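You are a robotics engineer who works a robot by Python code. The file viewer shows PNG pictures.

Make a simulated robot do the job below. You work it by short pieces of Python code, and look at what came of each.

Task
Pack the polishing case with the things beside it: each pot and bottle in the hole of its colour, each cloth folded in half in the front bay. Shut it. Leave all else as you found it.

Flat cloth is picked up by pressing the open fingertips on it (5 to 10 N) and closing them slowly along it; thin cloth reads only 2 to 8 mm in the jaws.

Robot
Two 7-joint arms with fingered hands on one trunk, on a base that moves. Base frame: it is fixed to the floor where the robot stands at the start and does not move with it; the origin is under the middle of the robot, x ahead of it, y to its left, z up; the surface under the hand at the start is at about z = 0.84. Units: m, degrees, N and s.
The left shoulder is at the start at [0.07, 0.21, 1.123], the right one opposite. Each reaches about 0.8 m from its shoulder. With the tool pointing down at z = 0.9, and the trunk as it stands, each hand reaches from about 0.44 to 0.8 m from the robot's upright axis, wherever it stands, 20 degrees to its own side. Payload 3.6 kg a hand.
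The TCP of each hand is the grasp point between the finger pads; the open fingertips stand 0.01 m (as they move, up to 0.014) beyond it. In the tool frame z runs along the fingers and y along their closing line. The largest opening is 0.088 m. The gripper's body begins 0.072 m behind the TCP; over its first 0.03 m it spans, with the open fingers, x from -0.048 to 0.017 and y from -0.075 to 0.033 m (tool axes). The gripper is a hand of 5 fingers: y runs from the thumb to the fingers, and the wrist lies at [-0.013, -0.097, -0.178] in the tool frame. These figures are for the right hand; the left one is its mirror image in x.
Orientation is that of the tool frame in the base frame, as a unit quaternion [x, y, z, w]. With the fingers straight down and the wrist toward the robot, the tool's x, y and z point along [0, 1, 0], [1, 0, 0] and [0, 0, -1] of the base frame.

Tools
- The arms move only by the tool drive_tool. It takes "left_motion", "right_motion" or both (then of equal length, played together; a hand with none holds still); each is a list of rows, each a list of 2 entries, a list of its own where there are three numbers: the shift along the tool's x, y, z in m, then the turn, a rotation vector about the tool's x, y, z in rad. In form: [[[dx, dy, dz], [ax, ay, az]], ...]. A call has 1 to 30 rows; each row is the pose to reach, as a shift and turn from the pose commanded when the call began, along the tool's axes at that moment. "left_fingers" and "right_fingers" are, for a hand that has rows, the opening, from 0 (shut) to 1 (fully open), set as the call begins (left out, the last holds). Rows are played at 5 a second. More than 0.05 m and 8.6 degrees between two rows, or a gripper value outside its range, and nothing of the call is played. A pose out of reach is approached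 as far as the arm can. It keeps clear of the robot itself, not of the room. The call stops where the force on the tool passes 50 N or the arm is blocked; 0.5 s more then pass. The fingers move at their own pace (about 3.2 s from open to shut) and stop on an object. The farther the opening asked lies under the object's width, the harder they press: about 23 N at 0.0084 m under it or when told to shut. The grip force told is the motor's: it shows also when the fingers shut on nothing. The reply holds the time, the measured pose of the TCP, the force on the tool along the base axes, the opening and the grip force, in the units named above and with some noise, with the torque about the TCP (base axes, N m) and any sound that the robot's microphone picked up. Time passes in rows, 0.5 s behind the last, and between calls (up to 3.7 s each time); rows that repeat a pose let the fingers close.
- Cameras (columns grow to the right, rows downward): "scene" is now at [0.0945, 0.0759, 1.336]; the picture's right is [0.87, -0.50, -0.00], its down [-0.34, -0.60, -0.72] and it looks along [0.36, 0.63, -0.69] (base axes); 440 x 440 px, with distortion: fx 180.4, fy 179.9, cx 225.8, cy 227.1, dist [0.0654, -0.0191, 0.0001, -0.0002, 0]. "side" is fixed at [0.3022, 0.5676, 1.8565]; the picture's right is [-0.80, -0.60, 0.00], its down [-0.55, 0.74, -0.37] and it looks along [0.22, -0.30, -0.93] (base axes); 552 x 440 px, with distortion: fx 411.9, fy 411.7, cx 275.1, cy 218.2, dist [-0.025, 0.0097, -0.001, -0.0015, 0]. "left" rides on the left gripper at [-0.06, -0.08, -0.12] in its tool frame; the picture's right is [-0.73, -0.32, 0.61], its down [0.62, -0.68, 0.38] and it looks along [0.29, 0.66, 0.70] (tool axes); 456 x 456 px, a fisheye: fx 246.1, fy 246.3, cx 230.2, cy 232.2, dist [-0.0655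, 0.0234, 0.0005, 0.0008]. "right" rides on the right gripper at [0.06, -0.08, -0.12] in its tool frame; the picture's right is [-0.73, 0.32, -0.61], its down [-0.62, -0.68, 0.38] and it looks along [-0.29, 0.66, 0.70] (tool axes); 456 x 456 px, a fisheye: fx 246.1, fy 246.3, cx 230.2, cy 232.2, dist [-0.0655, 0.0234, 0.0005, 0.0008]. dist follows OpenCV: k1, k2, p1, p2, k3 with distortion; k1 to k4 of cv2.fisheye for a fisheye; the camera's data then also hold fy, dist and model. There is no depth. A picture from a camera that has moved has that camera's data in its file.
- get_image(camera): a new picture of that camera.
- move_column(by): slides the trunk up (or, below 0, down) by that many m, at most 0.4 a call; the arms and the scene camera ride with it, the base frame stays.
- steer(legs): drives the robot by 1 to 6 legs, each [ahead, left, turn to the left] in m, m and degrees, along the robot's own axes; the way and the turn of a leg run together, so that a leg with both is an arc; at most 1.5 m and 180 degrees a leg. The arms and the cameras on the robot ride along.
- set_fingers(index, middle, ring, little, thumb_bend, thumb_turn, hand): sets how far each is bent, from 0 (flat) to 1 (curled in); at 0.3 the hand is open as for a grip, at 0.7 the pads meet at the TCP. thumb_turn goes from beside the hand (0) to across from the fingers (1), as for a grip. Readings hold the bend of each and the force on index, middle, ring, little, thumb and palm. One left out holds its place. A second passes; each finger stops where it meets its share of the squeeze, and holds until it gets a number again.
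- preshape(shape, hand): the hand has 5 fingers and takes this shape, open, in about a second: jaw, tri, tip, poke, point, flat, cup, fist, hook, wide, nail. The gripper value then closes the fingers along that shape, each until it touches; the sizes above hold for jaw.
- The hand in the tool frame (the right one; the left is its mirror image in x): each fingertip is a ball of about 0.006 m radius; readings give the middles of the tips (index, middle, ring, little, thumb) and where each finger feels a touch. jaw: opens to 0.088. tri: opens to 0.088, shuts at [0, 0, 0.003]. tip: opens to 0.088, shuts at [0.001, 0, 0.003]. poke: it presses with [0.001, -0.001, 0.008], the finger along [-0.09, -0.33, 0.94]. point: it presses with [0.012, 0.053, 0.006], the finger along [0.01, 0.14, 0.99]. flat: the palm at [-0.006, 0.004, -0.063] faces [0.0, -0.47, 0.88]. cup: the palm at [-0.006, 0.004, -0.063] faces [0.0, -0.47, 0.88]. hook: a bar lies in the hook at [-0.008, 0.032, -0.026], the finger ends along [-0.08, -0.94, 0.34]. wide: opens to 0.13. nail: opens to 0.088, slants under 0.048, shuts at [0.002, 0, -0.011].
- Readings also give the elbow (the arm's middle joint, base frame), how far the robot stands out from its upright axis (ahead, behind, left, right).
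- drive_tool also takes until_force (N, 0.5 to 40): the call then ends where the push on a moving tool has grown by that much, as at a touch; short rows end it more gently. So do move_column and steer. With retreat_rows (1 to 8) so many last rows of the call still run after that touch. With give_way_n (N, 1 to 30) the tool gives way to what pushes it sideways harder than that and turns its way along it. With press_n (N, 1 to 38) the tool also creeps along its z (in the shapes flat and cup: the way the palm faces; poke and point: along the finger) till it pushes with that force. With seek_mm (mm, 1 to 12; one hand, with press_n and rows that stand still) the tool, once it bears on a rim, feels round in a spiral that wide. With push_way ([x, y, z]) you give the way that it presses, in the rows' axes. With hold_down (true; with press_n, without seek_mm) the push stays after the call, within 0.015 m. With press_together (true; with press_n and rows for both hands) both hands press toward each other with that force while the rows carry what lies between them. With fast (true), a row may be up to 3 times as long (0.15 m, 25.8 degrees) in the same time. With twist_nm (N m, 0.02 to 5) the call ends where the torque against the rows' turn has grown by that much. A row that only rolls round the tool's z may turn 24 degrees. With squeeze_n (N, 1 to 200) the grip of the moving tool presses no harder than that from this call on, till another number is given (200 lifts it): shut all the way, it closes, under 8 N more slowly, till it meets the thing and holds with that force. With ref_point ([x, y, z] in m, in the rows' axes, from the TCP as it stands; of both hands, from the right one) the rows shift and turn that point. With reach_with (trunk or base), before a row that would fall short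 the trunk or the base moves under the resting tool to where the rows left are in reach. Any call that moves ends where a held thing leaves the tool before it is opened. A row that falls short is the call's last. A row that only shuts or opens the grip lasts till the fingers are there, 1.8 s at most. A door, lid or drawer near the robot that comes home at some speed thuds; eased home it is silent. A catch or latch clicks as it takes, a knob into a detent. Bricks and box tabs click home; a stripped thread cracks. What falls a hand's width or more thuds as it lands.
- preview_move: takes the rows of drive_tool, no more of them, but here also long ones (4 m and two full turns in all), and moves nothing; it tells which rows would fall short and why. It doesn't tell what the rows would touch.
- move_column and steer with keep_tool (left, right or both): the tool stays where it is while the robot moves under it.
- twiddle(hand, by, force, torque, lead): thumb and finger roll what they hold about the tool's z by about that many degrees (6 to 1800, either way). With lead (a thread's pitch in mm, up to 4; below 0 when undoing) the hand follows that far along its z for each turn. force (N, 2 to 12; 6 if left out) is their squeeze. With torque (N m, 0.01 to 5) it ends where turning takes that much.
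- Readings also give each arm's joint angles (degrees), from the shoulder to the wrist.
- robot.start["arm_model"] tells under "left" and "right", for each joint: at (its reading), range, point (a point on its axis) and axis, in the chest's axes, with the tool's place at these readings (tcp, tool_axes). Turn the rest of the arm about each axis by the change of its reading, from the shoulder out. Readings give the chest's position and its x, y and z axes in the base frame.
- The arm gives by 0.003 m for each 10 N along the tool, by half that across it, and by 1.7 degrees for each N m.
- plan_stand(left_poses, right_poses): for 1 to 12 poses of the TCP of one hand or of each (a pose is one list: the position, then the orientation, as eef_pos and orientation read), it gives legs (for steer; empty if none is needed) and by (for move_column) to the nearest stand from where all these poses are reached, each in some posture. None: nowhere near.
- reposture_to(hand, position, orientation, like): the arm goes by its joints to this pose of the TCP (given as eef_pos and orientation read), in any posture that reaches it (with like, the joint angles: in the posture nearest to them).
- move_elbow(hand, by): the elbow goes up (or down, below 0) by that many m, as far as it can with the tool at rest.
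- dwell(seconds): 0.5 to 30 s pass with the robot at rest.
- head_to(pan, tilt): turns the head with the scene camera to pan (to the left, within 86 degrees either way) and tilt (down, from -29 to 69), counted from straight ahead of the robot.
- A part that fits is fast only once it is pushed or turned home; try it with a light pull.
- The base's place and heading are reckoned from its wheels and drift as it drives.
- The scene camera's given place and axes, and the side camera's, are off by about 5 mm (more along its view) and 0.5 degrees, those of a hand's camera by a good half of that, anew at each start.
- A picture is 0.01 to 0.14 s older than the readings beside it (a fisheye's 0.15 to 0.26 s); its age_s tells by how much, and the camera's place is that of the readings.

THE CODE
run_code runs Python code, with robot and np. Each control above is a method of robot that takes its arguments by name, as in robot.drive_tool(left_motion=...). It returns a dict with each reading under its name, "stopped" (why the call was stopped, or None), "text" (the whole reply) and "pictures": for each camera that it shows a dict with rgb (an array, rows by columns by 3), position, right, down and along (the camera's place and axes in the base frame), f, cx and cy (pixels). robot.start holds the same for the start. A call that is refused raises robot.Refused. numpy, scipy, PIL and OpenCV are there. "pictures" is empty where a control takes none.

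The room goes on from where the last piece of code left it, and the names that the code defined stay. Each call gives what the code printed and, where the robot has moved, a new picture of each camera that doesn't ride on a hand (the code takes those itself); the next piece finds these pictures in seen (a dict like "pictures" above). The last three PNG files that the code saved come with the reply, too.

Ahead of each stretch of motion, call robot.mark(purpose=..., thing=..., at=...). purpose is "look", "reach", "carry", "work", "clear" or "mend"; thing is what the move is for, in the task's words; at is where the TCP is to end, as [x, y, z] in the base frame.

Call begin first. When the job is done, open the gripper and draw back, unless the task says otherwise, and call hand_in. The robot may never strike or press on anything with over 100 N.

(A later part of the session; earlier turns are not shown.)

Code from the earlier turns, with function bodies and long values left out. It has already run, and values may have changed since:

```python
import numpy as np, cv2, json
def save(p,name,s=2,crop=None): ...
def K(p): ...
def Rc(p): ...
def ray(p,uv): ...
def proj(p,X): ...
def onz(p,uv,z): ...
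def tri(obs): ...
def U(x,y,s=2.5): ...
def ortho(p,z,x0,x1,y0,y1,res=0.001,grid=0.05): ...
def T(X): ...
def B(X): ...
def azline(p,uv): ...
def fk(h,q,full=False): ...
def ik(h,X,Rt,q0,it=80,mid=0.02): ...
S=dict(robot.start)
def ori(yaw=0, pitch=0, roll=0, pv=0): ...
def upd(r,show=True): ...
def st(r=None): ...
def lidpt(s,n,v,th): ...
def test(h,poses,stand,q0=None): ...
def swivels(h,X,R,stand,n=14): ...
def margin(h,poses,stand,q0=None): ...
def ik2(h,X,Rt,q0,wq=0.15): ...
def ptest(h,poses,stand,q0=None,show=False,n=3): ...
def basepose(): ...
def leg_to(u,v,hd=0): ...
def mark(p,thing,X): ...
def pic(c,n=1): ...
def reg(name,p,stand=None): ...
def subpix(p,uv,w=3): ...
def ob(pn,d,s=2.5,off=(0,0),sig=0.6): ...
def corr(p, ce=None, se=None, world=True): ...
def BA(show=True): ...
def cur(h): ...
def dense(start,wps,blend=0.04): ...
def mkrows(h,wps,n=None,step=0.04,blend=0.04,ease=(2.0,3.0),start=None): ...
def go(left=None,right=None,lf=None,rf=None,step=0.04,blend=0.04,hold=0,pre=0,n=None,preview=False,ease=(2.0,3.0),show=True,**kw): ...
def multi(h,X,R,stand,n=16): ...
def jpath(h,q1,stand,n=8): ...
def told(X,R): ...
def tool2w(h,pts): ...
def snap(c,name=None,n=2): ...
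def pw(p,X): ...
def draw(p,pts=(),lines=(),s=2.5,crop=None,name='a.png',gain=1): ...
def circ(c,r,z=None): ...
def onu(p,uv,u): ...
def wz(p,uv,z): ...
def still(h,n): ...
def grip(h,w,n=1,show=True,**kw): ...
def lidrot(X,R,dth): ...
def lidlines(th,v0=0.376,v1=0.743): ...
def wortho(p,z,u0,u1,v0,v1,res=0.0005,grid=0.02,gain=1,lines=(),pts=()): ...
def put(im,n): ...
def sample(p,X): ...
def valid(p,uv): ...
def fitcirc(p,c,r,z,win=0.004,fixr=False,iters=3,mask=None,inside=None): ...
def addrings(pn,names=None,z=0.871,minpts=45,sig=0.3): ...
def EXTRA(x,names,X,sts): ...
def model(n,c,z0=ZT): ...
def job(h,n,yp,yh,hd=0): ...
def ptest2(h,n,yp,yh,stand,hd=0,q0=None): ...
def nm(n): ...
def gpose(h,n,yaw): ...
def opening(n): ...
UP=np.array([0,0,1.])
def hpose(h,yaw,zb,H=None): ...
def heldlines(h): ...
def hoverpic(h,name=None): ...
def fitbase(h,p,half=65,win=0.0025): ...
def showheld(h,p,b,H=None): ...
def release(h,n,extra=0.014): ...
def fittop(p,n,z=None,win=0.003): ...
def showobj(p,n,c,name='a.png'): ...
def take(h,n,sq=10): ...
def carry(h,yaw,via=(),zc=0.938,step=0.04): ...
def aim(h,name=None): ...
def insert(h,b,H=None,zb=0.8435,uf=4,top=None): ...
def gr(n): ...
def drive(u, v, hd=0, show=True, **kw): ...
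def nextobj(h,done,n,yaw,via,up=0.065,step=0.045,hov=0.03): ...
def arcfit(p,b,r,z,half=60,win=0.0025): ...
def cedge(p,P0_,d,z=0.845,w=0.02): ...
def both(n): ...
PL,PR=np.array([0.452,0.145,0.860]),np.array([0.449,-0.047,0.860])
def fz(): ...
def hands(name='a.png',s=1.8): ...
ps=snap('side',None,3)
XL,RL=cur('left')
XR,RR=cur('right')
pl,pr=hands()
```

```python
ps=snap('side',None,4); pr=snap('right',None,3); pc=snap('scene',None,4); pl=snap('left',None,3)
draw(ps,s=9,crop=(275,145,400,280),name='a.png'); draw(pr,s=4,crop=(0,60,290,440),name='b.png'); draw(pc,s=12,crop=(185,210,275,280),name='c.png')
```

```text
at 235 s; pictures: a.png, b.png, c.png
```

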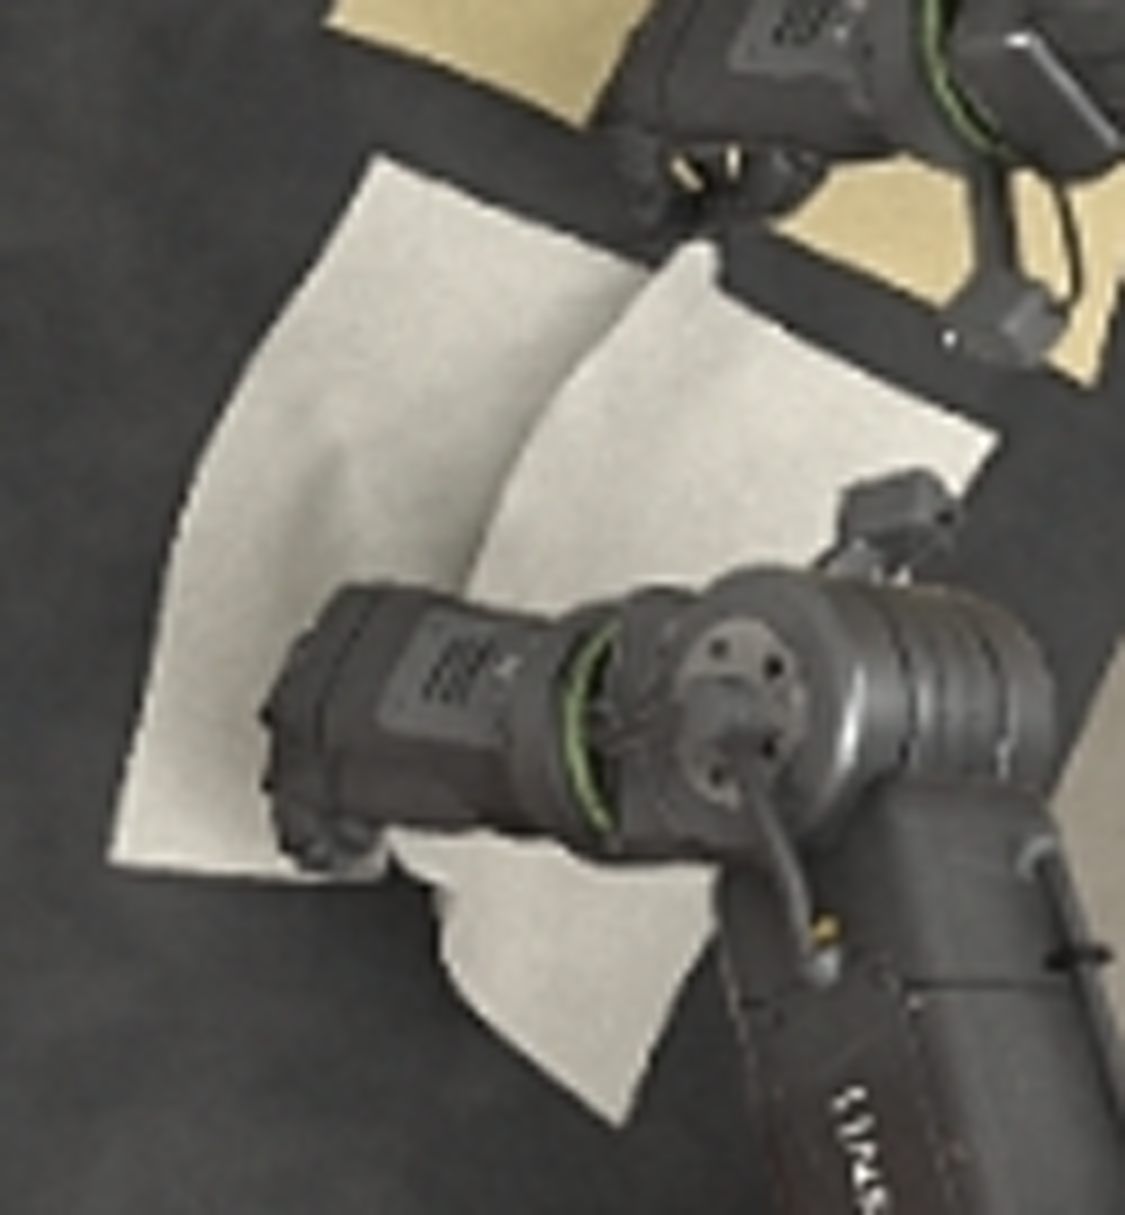

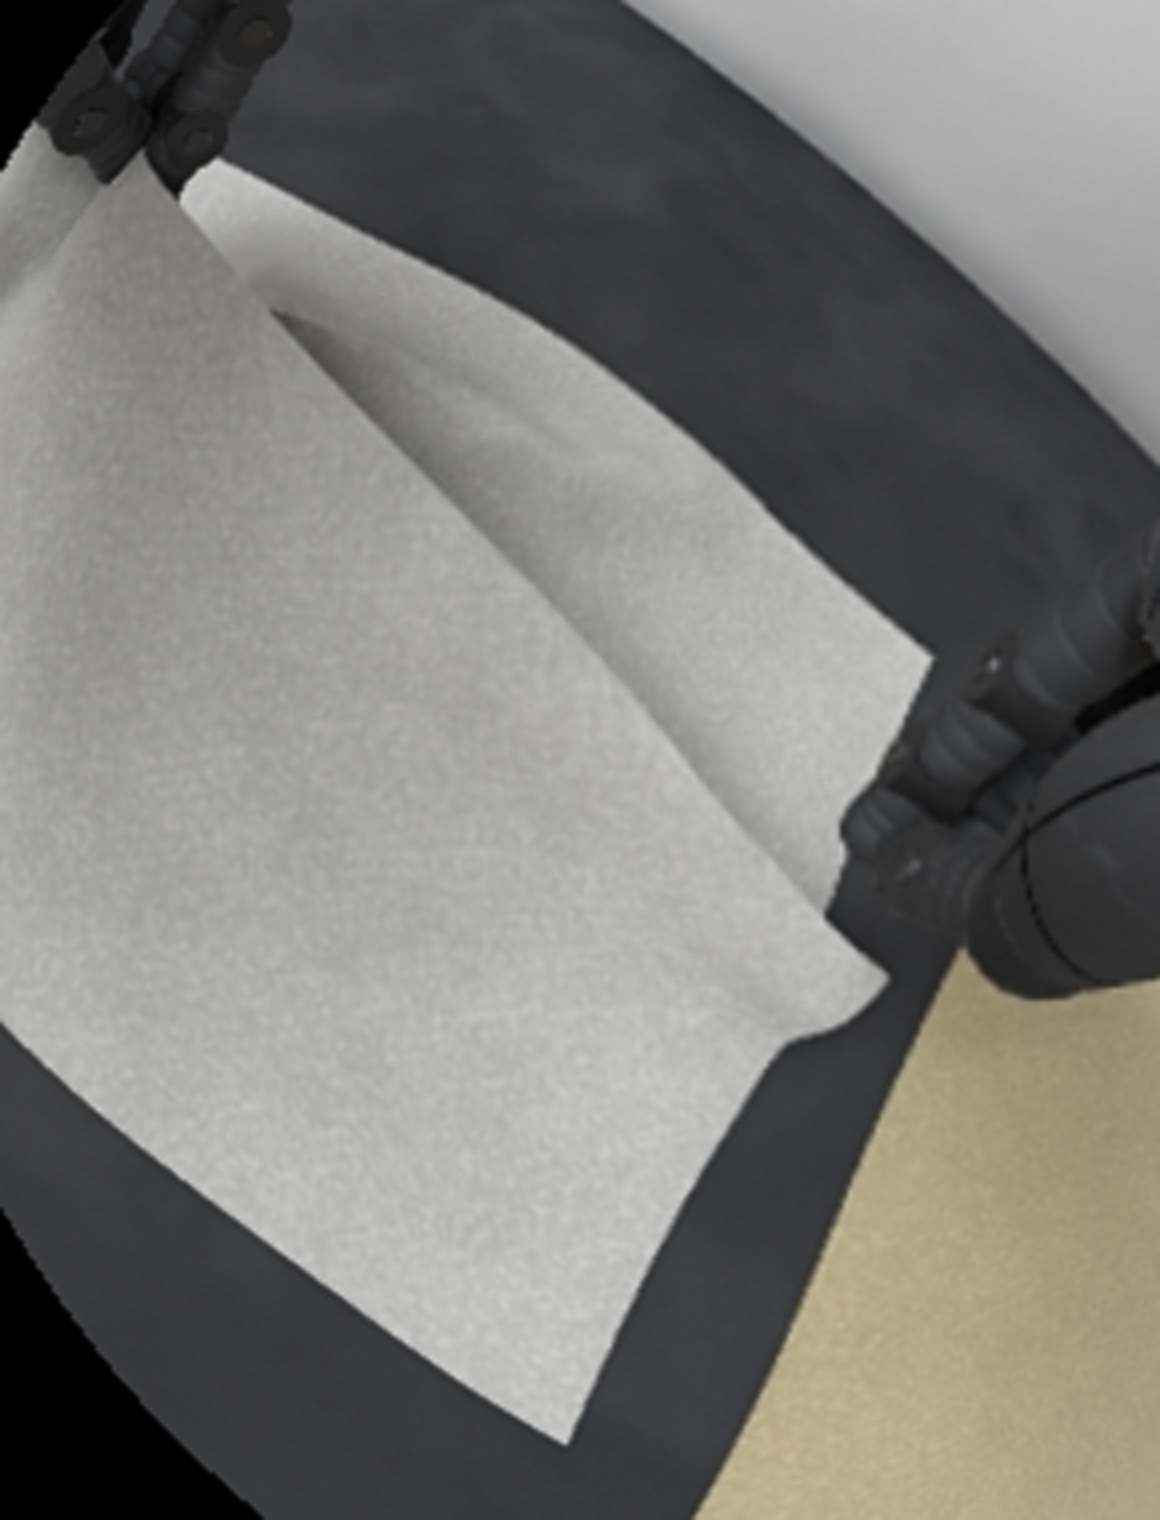

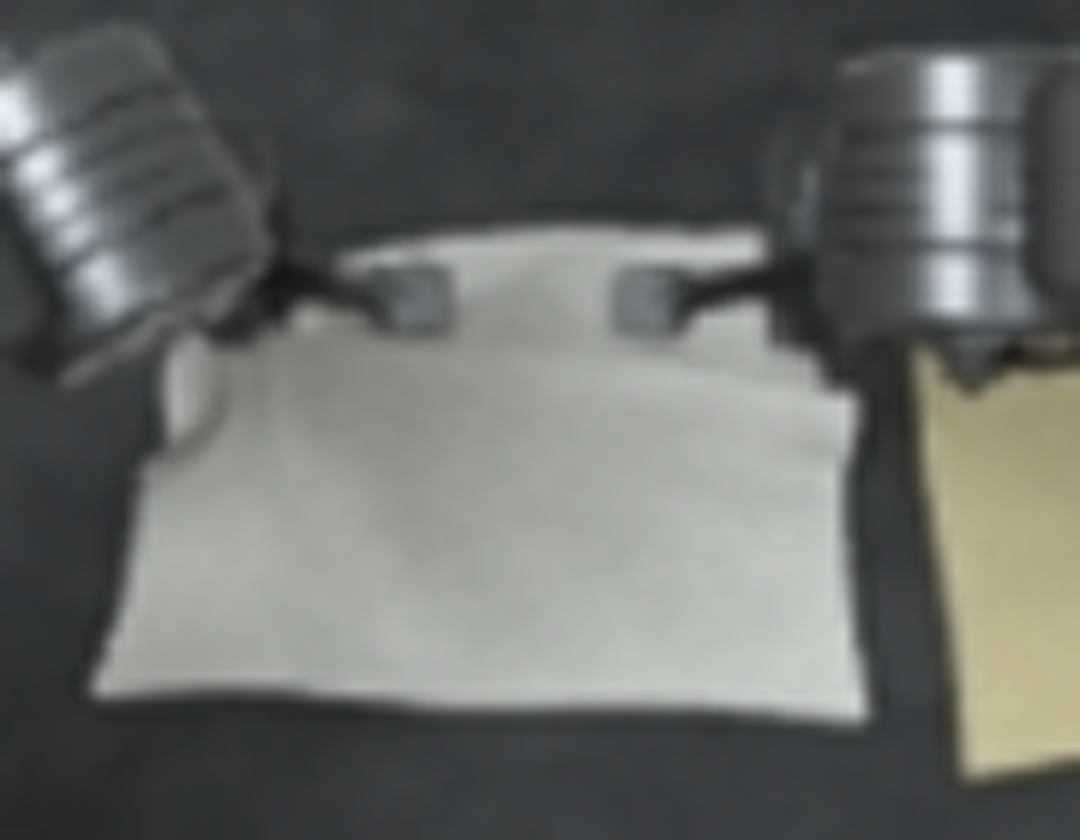

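```python
def C(xy,s,crop): return np.array(U(*xy,s))+crop[:2]
def tw(*obs):
    X,e=tri([(corr(p),uv) for p,uv in obs]); return T(X),e
cs,cr_,cc=(275,145),(0,60),(185,210)
print('apex',tw((ps,C((705,240),9,cs)),(pr,C((889,977),4,cr_)),(pc,C((860,400),12,cc))))
print('foot near',tw((ps,C((718,287),9,cs)),(pr,C((790,1042),4,cr_))))
print('FR',tw((ps,C((999,436),9,cs)),(pr,C((567,1444),4,cr_)),(pc,C((870,722),12,cc))))
print('BR',tw((ps,C((376,154),9,cs)),(pr,C((934,657),4,cr_))))
print('FL',wz(ps,C((622,1128),9,cs),0.844),'BL',wz(ps,C((108,860),9,cs),0.844))
# ridge line: side-view silhouette against the plane through the right camera's straight silhouette
cR=corr(pr); pts=[C(x,4,cr_) for x in[(889,977),(826,915),(700,775),(560,612),(420,465),(275,313),(145,155)]]
sil=np.array([C(x,9,cs) for x in[(705,240),(650,275),(600,330),(550,400),(505,490),(468,590)]])
dd=np.concatenate([np.linspace(a,b,20) for a,b in zip(sil[:-1],sil[1:])])
for uv in pts[:5]:
    best=min((tw((pr,uv),(ps,q)) for q in dd),key=lambda t:t[1][0]); print(best)
```

```text
apex (array([ 0.4458, -0.0659,  0.8743]), [0.0037, 0.0029, 0.0023])
foot near (array([ 0.4352, -0.0631,  0.8524]), [0.0009, 0.0009])
FR (array([ 0.3399, -0.0615,  0.8425]), [0.0006, 0.0003, 0.0003])
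BR (array([ 0.5479, -0.0586,  0.8469]), [0.0002, 0.0002])
FL [0.3535 0.1896 0.844 ] BL [0.517  0.1857 0.844 ]
(array([ 0.4434, -0.0595,  0.8836]), [0.0022, 0.0022])
(array([ 0.4497, -0.0481,  0.8788]), [0.0001, 0.0001])
(array([ 0.4597, -0.017 ,  0.8744]), [0.0001, 0.0001])
(array([0.462 , 0.0197, 0.8833]), [0.0002, 0.0002])
(array([0.4606, 0.0538, 0.8906]), [0.0, 0.0])
at 235 s; pictures: none, as the robot has not moved
```

```python
mark('mend','white cloth',[0.45,-0.04,0.86])
upd(robot.drive_tool(**both(1),left_fingers=0.75,right_fingers=0.6))
ps=snap('side',None,4); pr=snap('right',None,3); pc=snap('scene',None,4); pl=snap('left',None,3)
draw(ps,s=9,crop=(275,145,400,280),name='a.png'); draw(pr,s=3,crop=(0,60,290,440),name='b.png'); draw(pl,s=3,crop=(166,60,456,440),name='c.png')
```

```text
t 235.5 stopped: None
  left [0.4515 0.144  0.8992] z [-0.  0. -1.] y [ 1.  0. -0.] F [ 0.3  0.2 -0.3] w 0.0678 g 0.1 q [ 51  26 -69  86  24 -69  61]
  right [ 0.4497 -0.0464  0.9003] z [ 0.  0. -1.] y [1. 0. 0.] F [ 0.6  0.  -0.1] w 0.0516 g 0.1 q [  82   28 -115   88 -140   52  -92]
  >> left joints allow a turn about the tool's z of: [110.0, -20.0] | right joints allow a turn about the tool's z of: [90.0, -40.0]
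at 236 s; pictures: scene, side, a.png, b.png, c.png
```

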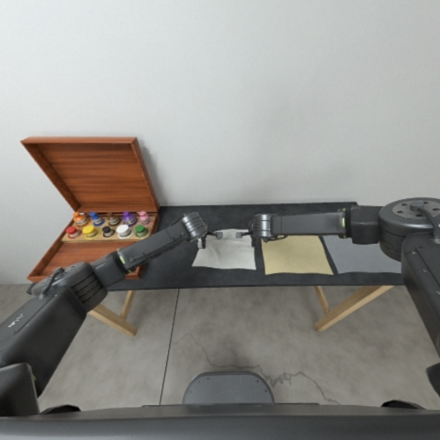

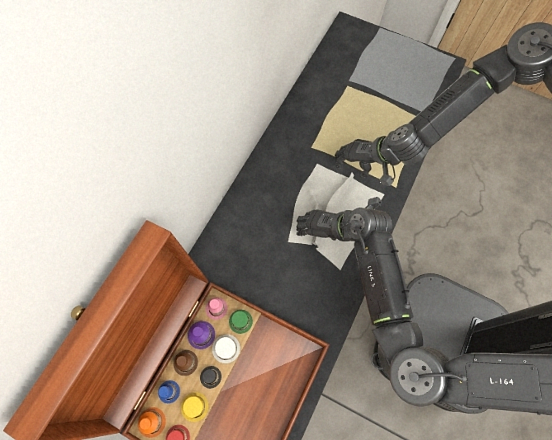

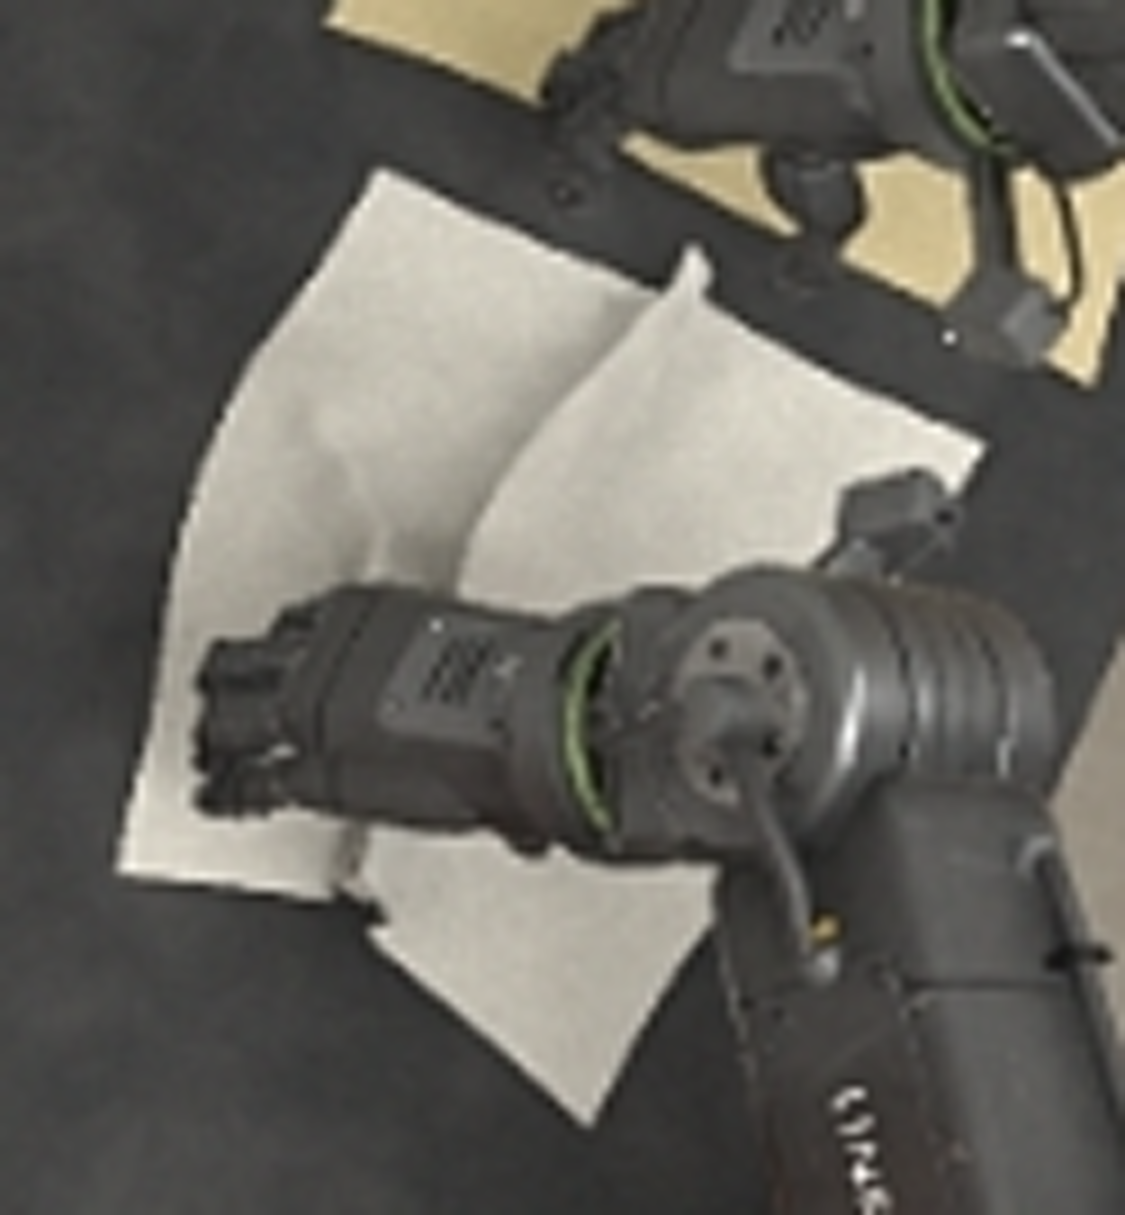

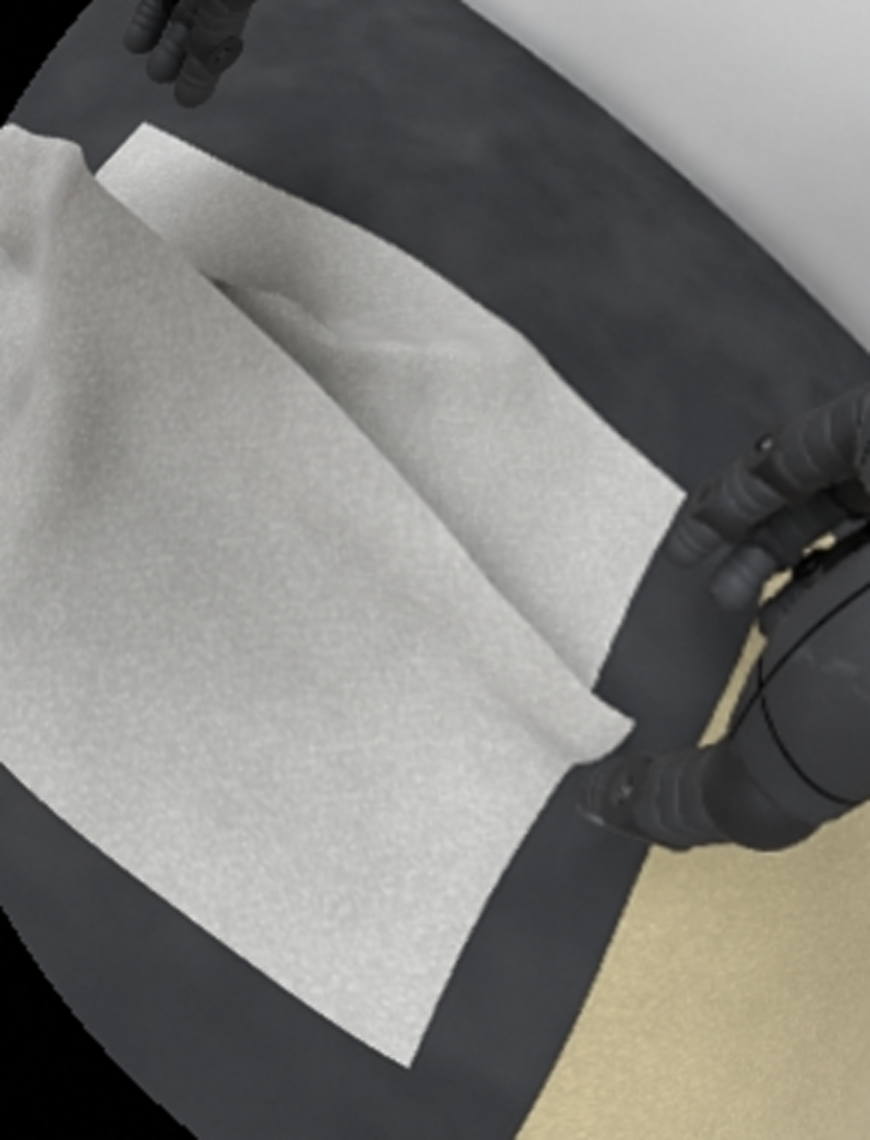

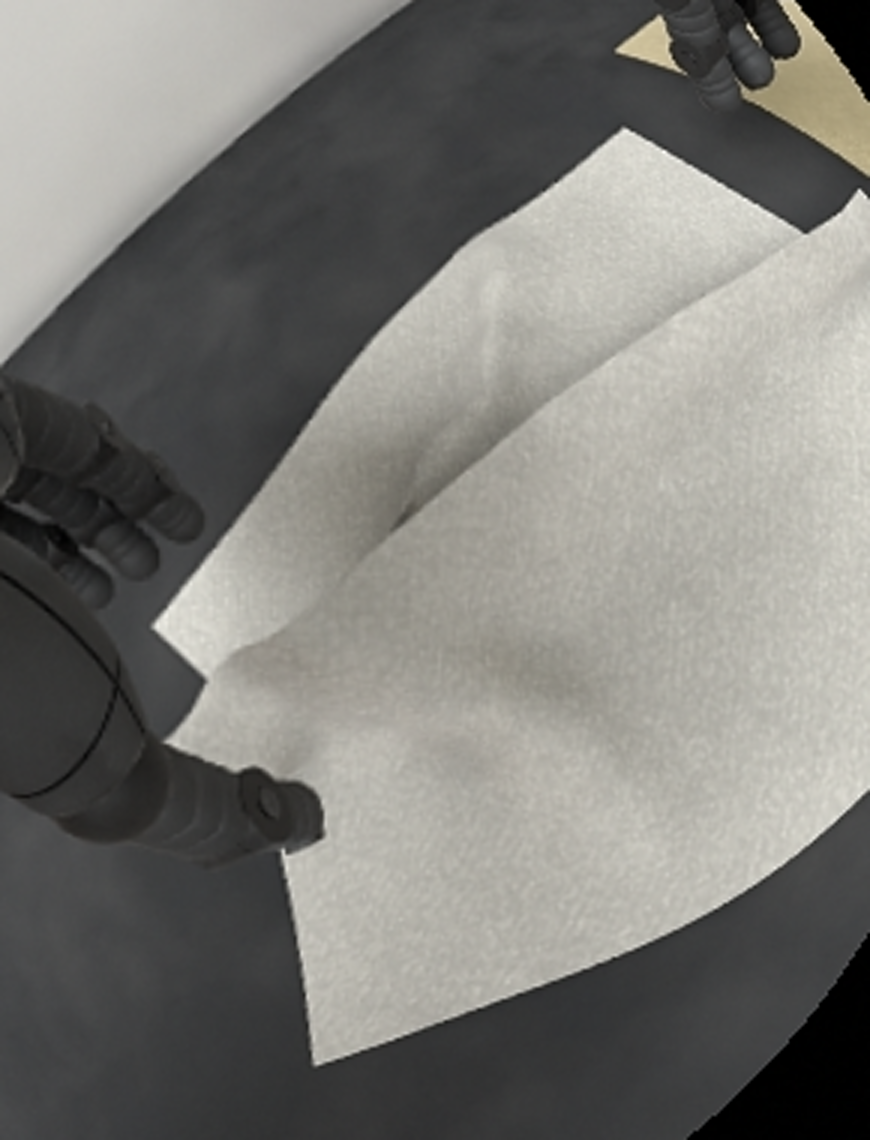

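```python
cl=(166,60)
print('FL',tw((ps,C((592,1128),9,cs)),(pl,C((314,1066),3,cl))),'BL',tw((ps,C((119,873),9,cs)),(pl,C((152,627),3,cl)),(pr,C((143,122),3,cr_))))
print('FR',tw((ps,C((987,445),9,cs)),(pr,C((410,1067),3,cr_))),'BR',tw((ps,C((381,168),9,cs)),(pl,C((624,127),3,cl)),(pr,C((686,493),3,cr_))))
print('R apex',tw((ps,C((693,243),9,cs)),(pl,C((860,190),3,cl)),(pr,C((635,722),3,cr_))))
sl=np.array([C(x,3,cl) for x in[(160,742),(207,682),(235,652),(300,610),(400,525),(550,400),(700,300),(805,234),(860,190)]]); dd=np.concatenate([np.linspace(a,b,25) for a,b in zip(sl[:-1],sl[1:])])
for x in[(8,123),(78,145),(95,177),(200,272),(330,395),(440,520),(520,620),(594,691)]:
    print(x,min((tw((pr,C(x,3,cr_)),(pl,q)) for q in dd),key=lambda t:t[1][0]))
pc=snap('scene',None,6); draw(pc,s=12,crop=(185,210,275,280),name='a.png')
```

```text
FL (array([0.362 , 0.1932, 0.8429]), [0.0011, 0.0011]) BL (array([0.5125, 0.1877, 0.8437]), [0.0, 0.0002, 0.0002])
FR (array([ 0.3419, -0.0578,  0.8396]), [0.0005, 0.0005]) BR (array([ 0.5449, -0.0544,  0.8454]), [0.001, 0.0012, 0.0003])
R apex (array([ 0.4474, -0.0591,  0.8724]), [0.0017, 0.0013, 0.0004])
(8, 123) (array([0.3938, 0.0591, 0.9821]), [0.0, 0.0])
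(78, 145) (array([0.4198, 0.0883, 0.9468]), [0.0, 0.0])
(95, 177) (array([0.4835, 0.1757, 0.8426]), [0.0, 0.0])
(200, 272) (array([0.4663, 0.0981, 0.8731]), [0.0, 0.0])
(330, 395) (array([0.6102, 0.1019, 0.6452]), [0.0, 0.0])
(440, 520) (array([0.2999, 0.0163, 1.1421]), [0.0, 0.0])
(520, 620) (array([ 0.4467, -0.0192,  0.8819]), [0.0001, 0.0001])
(594, 691) (array([ 0.4407, -0.0399,  0.887 ]), [0.0, 0.0])
at 236 s; pictures: a.png
```

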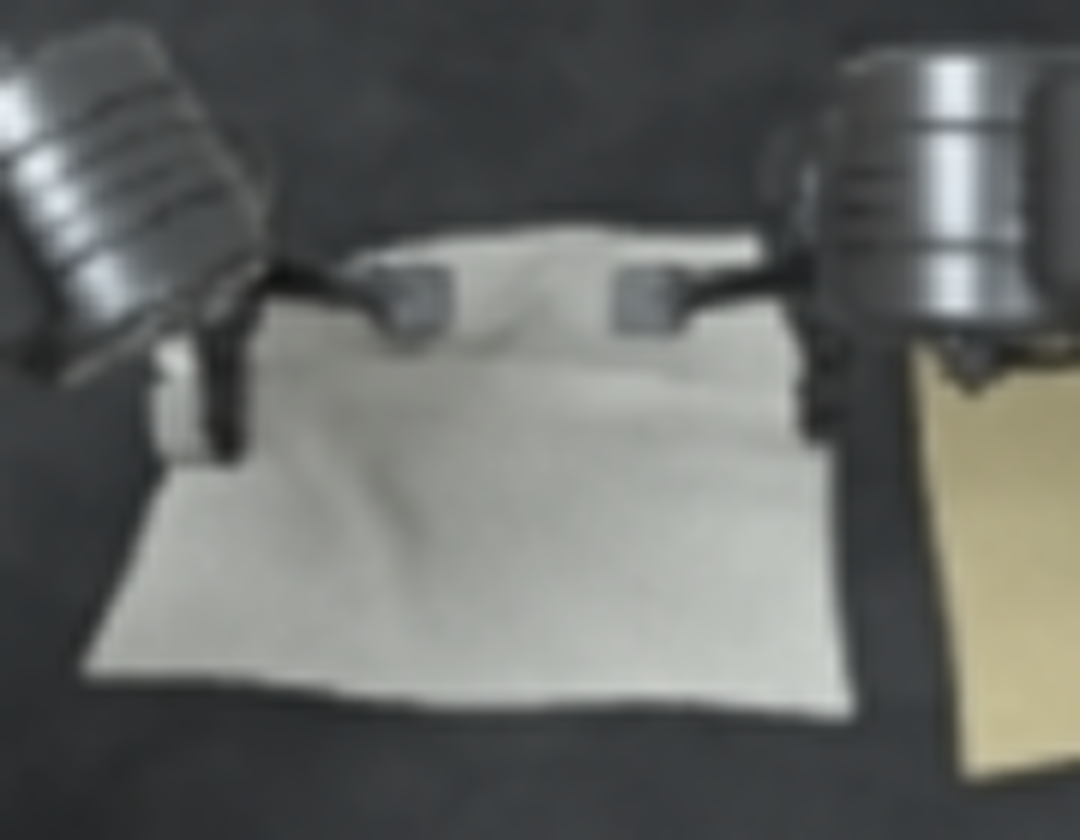

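```python
print(wz(ps,C((335,897),9,cs),0.844),wz(ps,C((372,935),9,cs),0.844),wz(ps,C((700,300),9,cs),0.846),wz(ps,C((655,292),9,cs),0.846))
PL,PR=np.array([0.439,0.147,0.859]),np.array([0.4445,-0.037,0.858])
mark('mend','white cloth',PR)
go(left=[(PL+[0.006,0,0.025],ori(0)),(PL,ori(0))],right=[(PR+UP*0.03,ori(0)),(PR,ori(0))],lf=0.85,step=0.012,blend=0.01,show=False)
pl,pr=hands('b.png')
upd(robot.drive_tool(**both(12),left_fingers=0,right_fingers=0,squeeze_n=25))
for h in('left','right'): print(S[h+'_finger forces'],S[h+'_fingertips'])
pl,pr=hands()
```

```text
[0.4543 0.1655 0.844 ] [0.44   0.1709 0.844 ] [ 0.4383 -0.0591  0.846 ] [ 0.4517 -0.0552  0.846 ]
t 242.9 stopped: None
  left [0.4392 0.1472 0.8593] z [-0.  0. -1.] y [ 1.  0. -0.] F [0.3 0.2 0.9] w 0.0 g 23.0 q [ 47  26 -70  84  20 -65  62]
  right [ 0.4447 -0.0368  0.858 ] z [ 0.  0. -1.] y [1. 0. 0.] F [ 0.5 -0.8  0.9] w 0.0 g 23.6 q [  77   25 -115   83 -144   49  -89]
  >> left joints allow a turn about the tool's z of: [110.0, -90.0] | right joints allow a turn about the tool's z of: [90.0, -40.0]
[0.1, 0.0, 0.0, 0.0, 0.0, 0.0] [[-0.0061, 0.0029, 0.0048], [0.0104, 0.0003, 0.0038], [0.0236, -0.0017, 0.0003], [0.0365, 0.0003, -0.0095], [0.0005, -0.0083, 0.0039]]
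[0.0, 0.1, 0.0, 0.0, 0.0, 0.1] [[0.0065, 0.0033, 0.0039], [-0.0106, -0.0018, 0.0034], [-0.0227, -0.0014, -0.0009], [-0.0353, 0.0002, -0.01], [0.0008, -0.0059, 0.0033]]
at 243 s; pictures: scene, side, b.png, a.png
```

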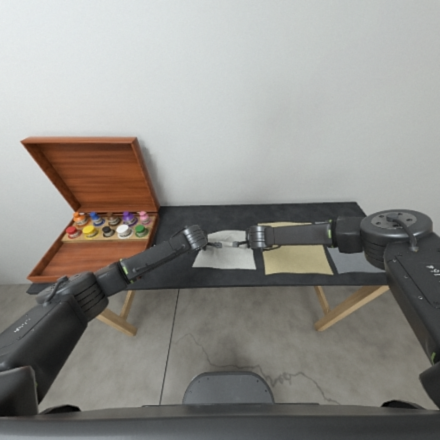

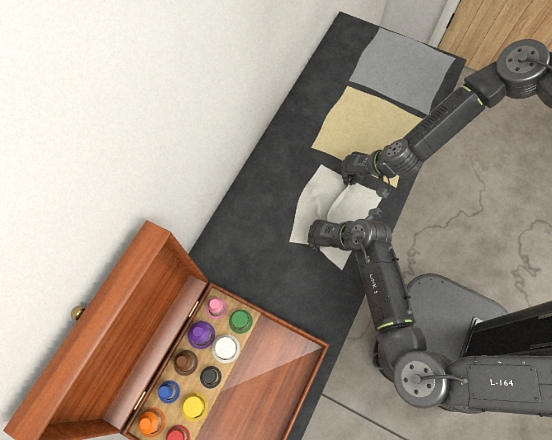

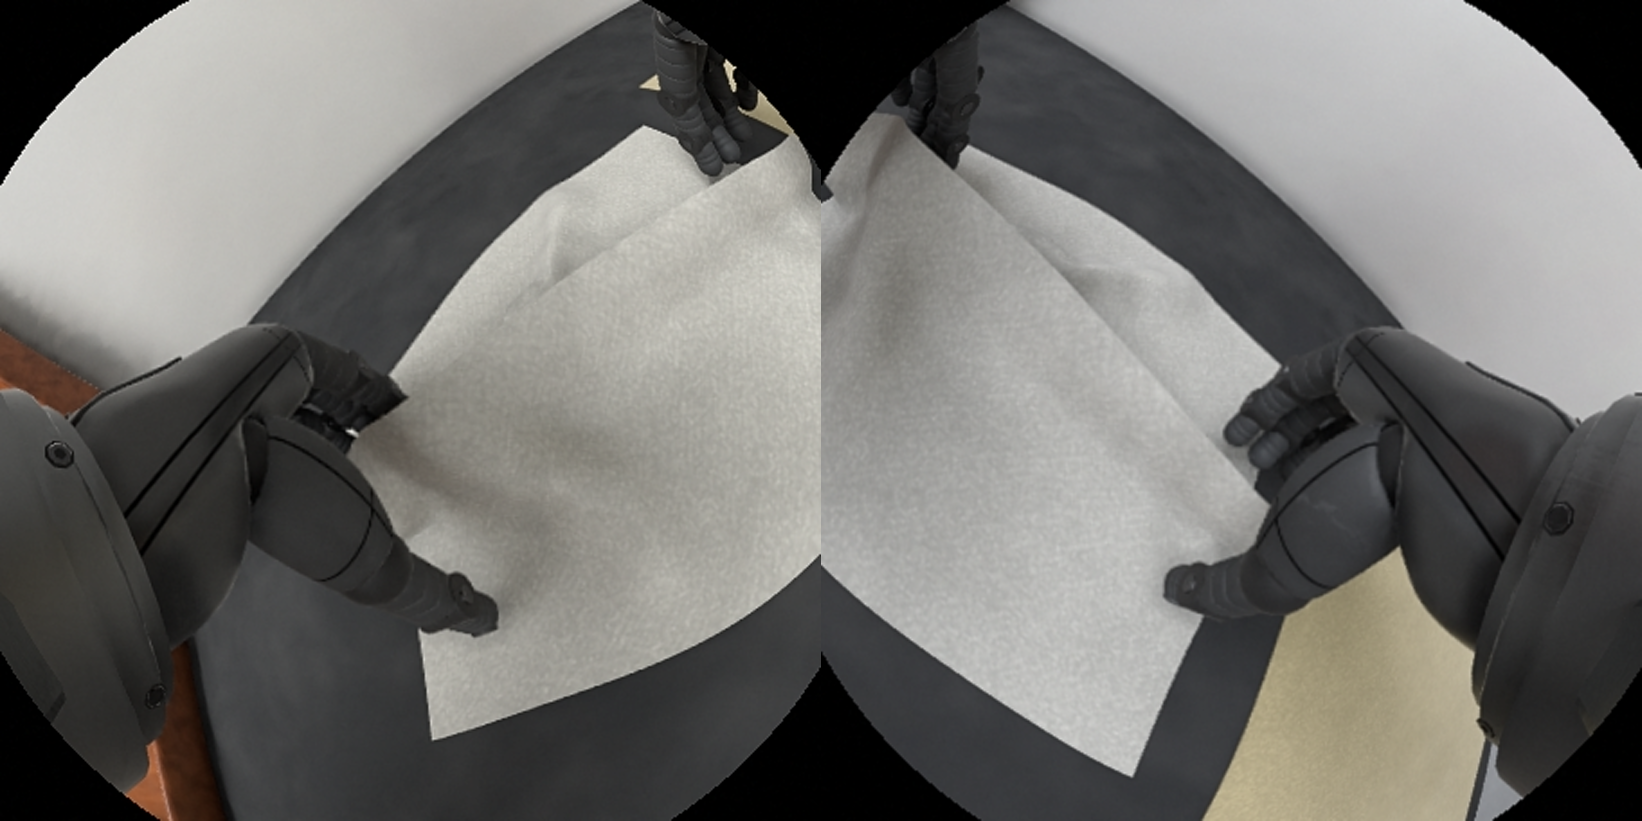

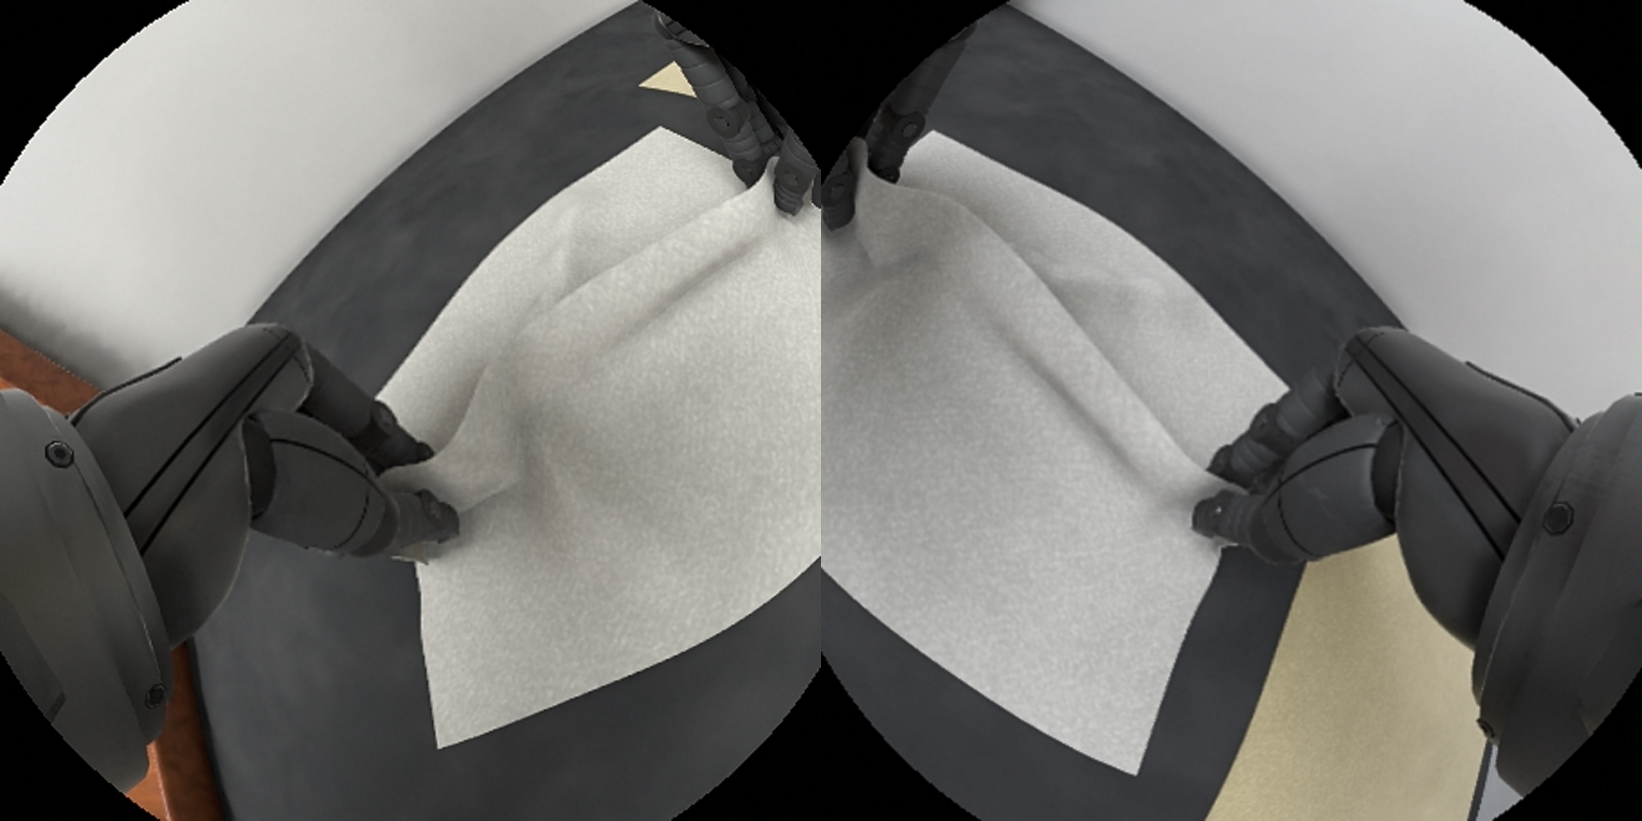

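```python
for n,p_,xy in[('FL',pl,(438,748)),('BR',pl,(660,127)),('FR',pr,(1137-821,775)),('BL',pr,(932-821,130))]: print(n,wz(p_,U(*xy,1.8),0.844))
XL,RL=cur('left'); XR,RR=cur('right')
mark('work','white cloth',XR+UP*0.14)
go(left=[(np.array([0.445,XL[1]+0.003,1.0]),RL)],right=[(np.array([0.445,XR[1]-0.003,1.0]),RR)],step=0.013,ease=(4,3))
pl,pr=hands(); ps=snap('side',None,3); pc=snap('scene',None,4)
draw(ps,s=7,crop=(275,130,400,280),name='b.png'); draw(pc,s=10,crop=(175,195,285,285),name='c.png')
```

```text
FL [0.3593 0.1902 0.844 ]
BR [ 0.5338 -0.0557  0.844 ]
FR [ 0.3446 -0.0561  0.844 ]
BL [0.5092 0.1846 0.844 ]
t 246.4 stopped: None
  left [0.4449 0.1503 1.0001] z [-0.  0. -1.] y [ 1.  0. -0.] F [ 0.3  0.2 -0.6] w 0.0 g 23.1 q [ 67  32 -76  98  37 -77  65]
  right [ 0.4448 -0.0392  1.0002] z [ 0.  0. -1.] y [1. 0. 0.] F [ 0.5 -0.5 -0.7] w 0.0 g 23.7 q [  93   32 -111   98 -129   60  -98]
  >> left joints allow a turn about the tool's z of: [110.0, -80.0] | right joints allow a turn about the tool's z of: [80.0, -40.0]
at 247 s; pictures: scene, side, a.png, b.png, c.png
```

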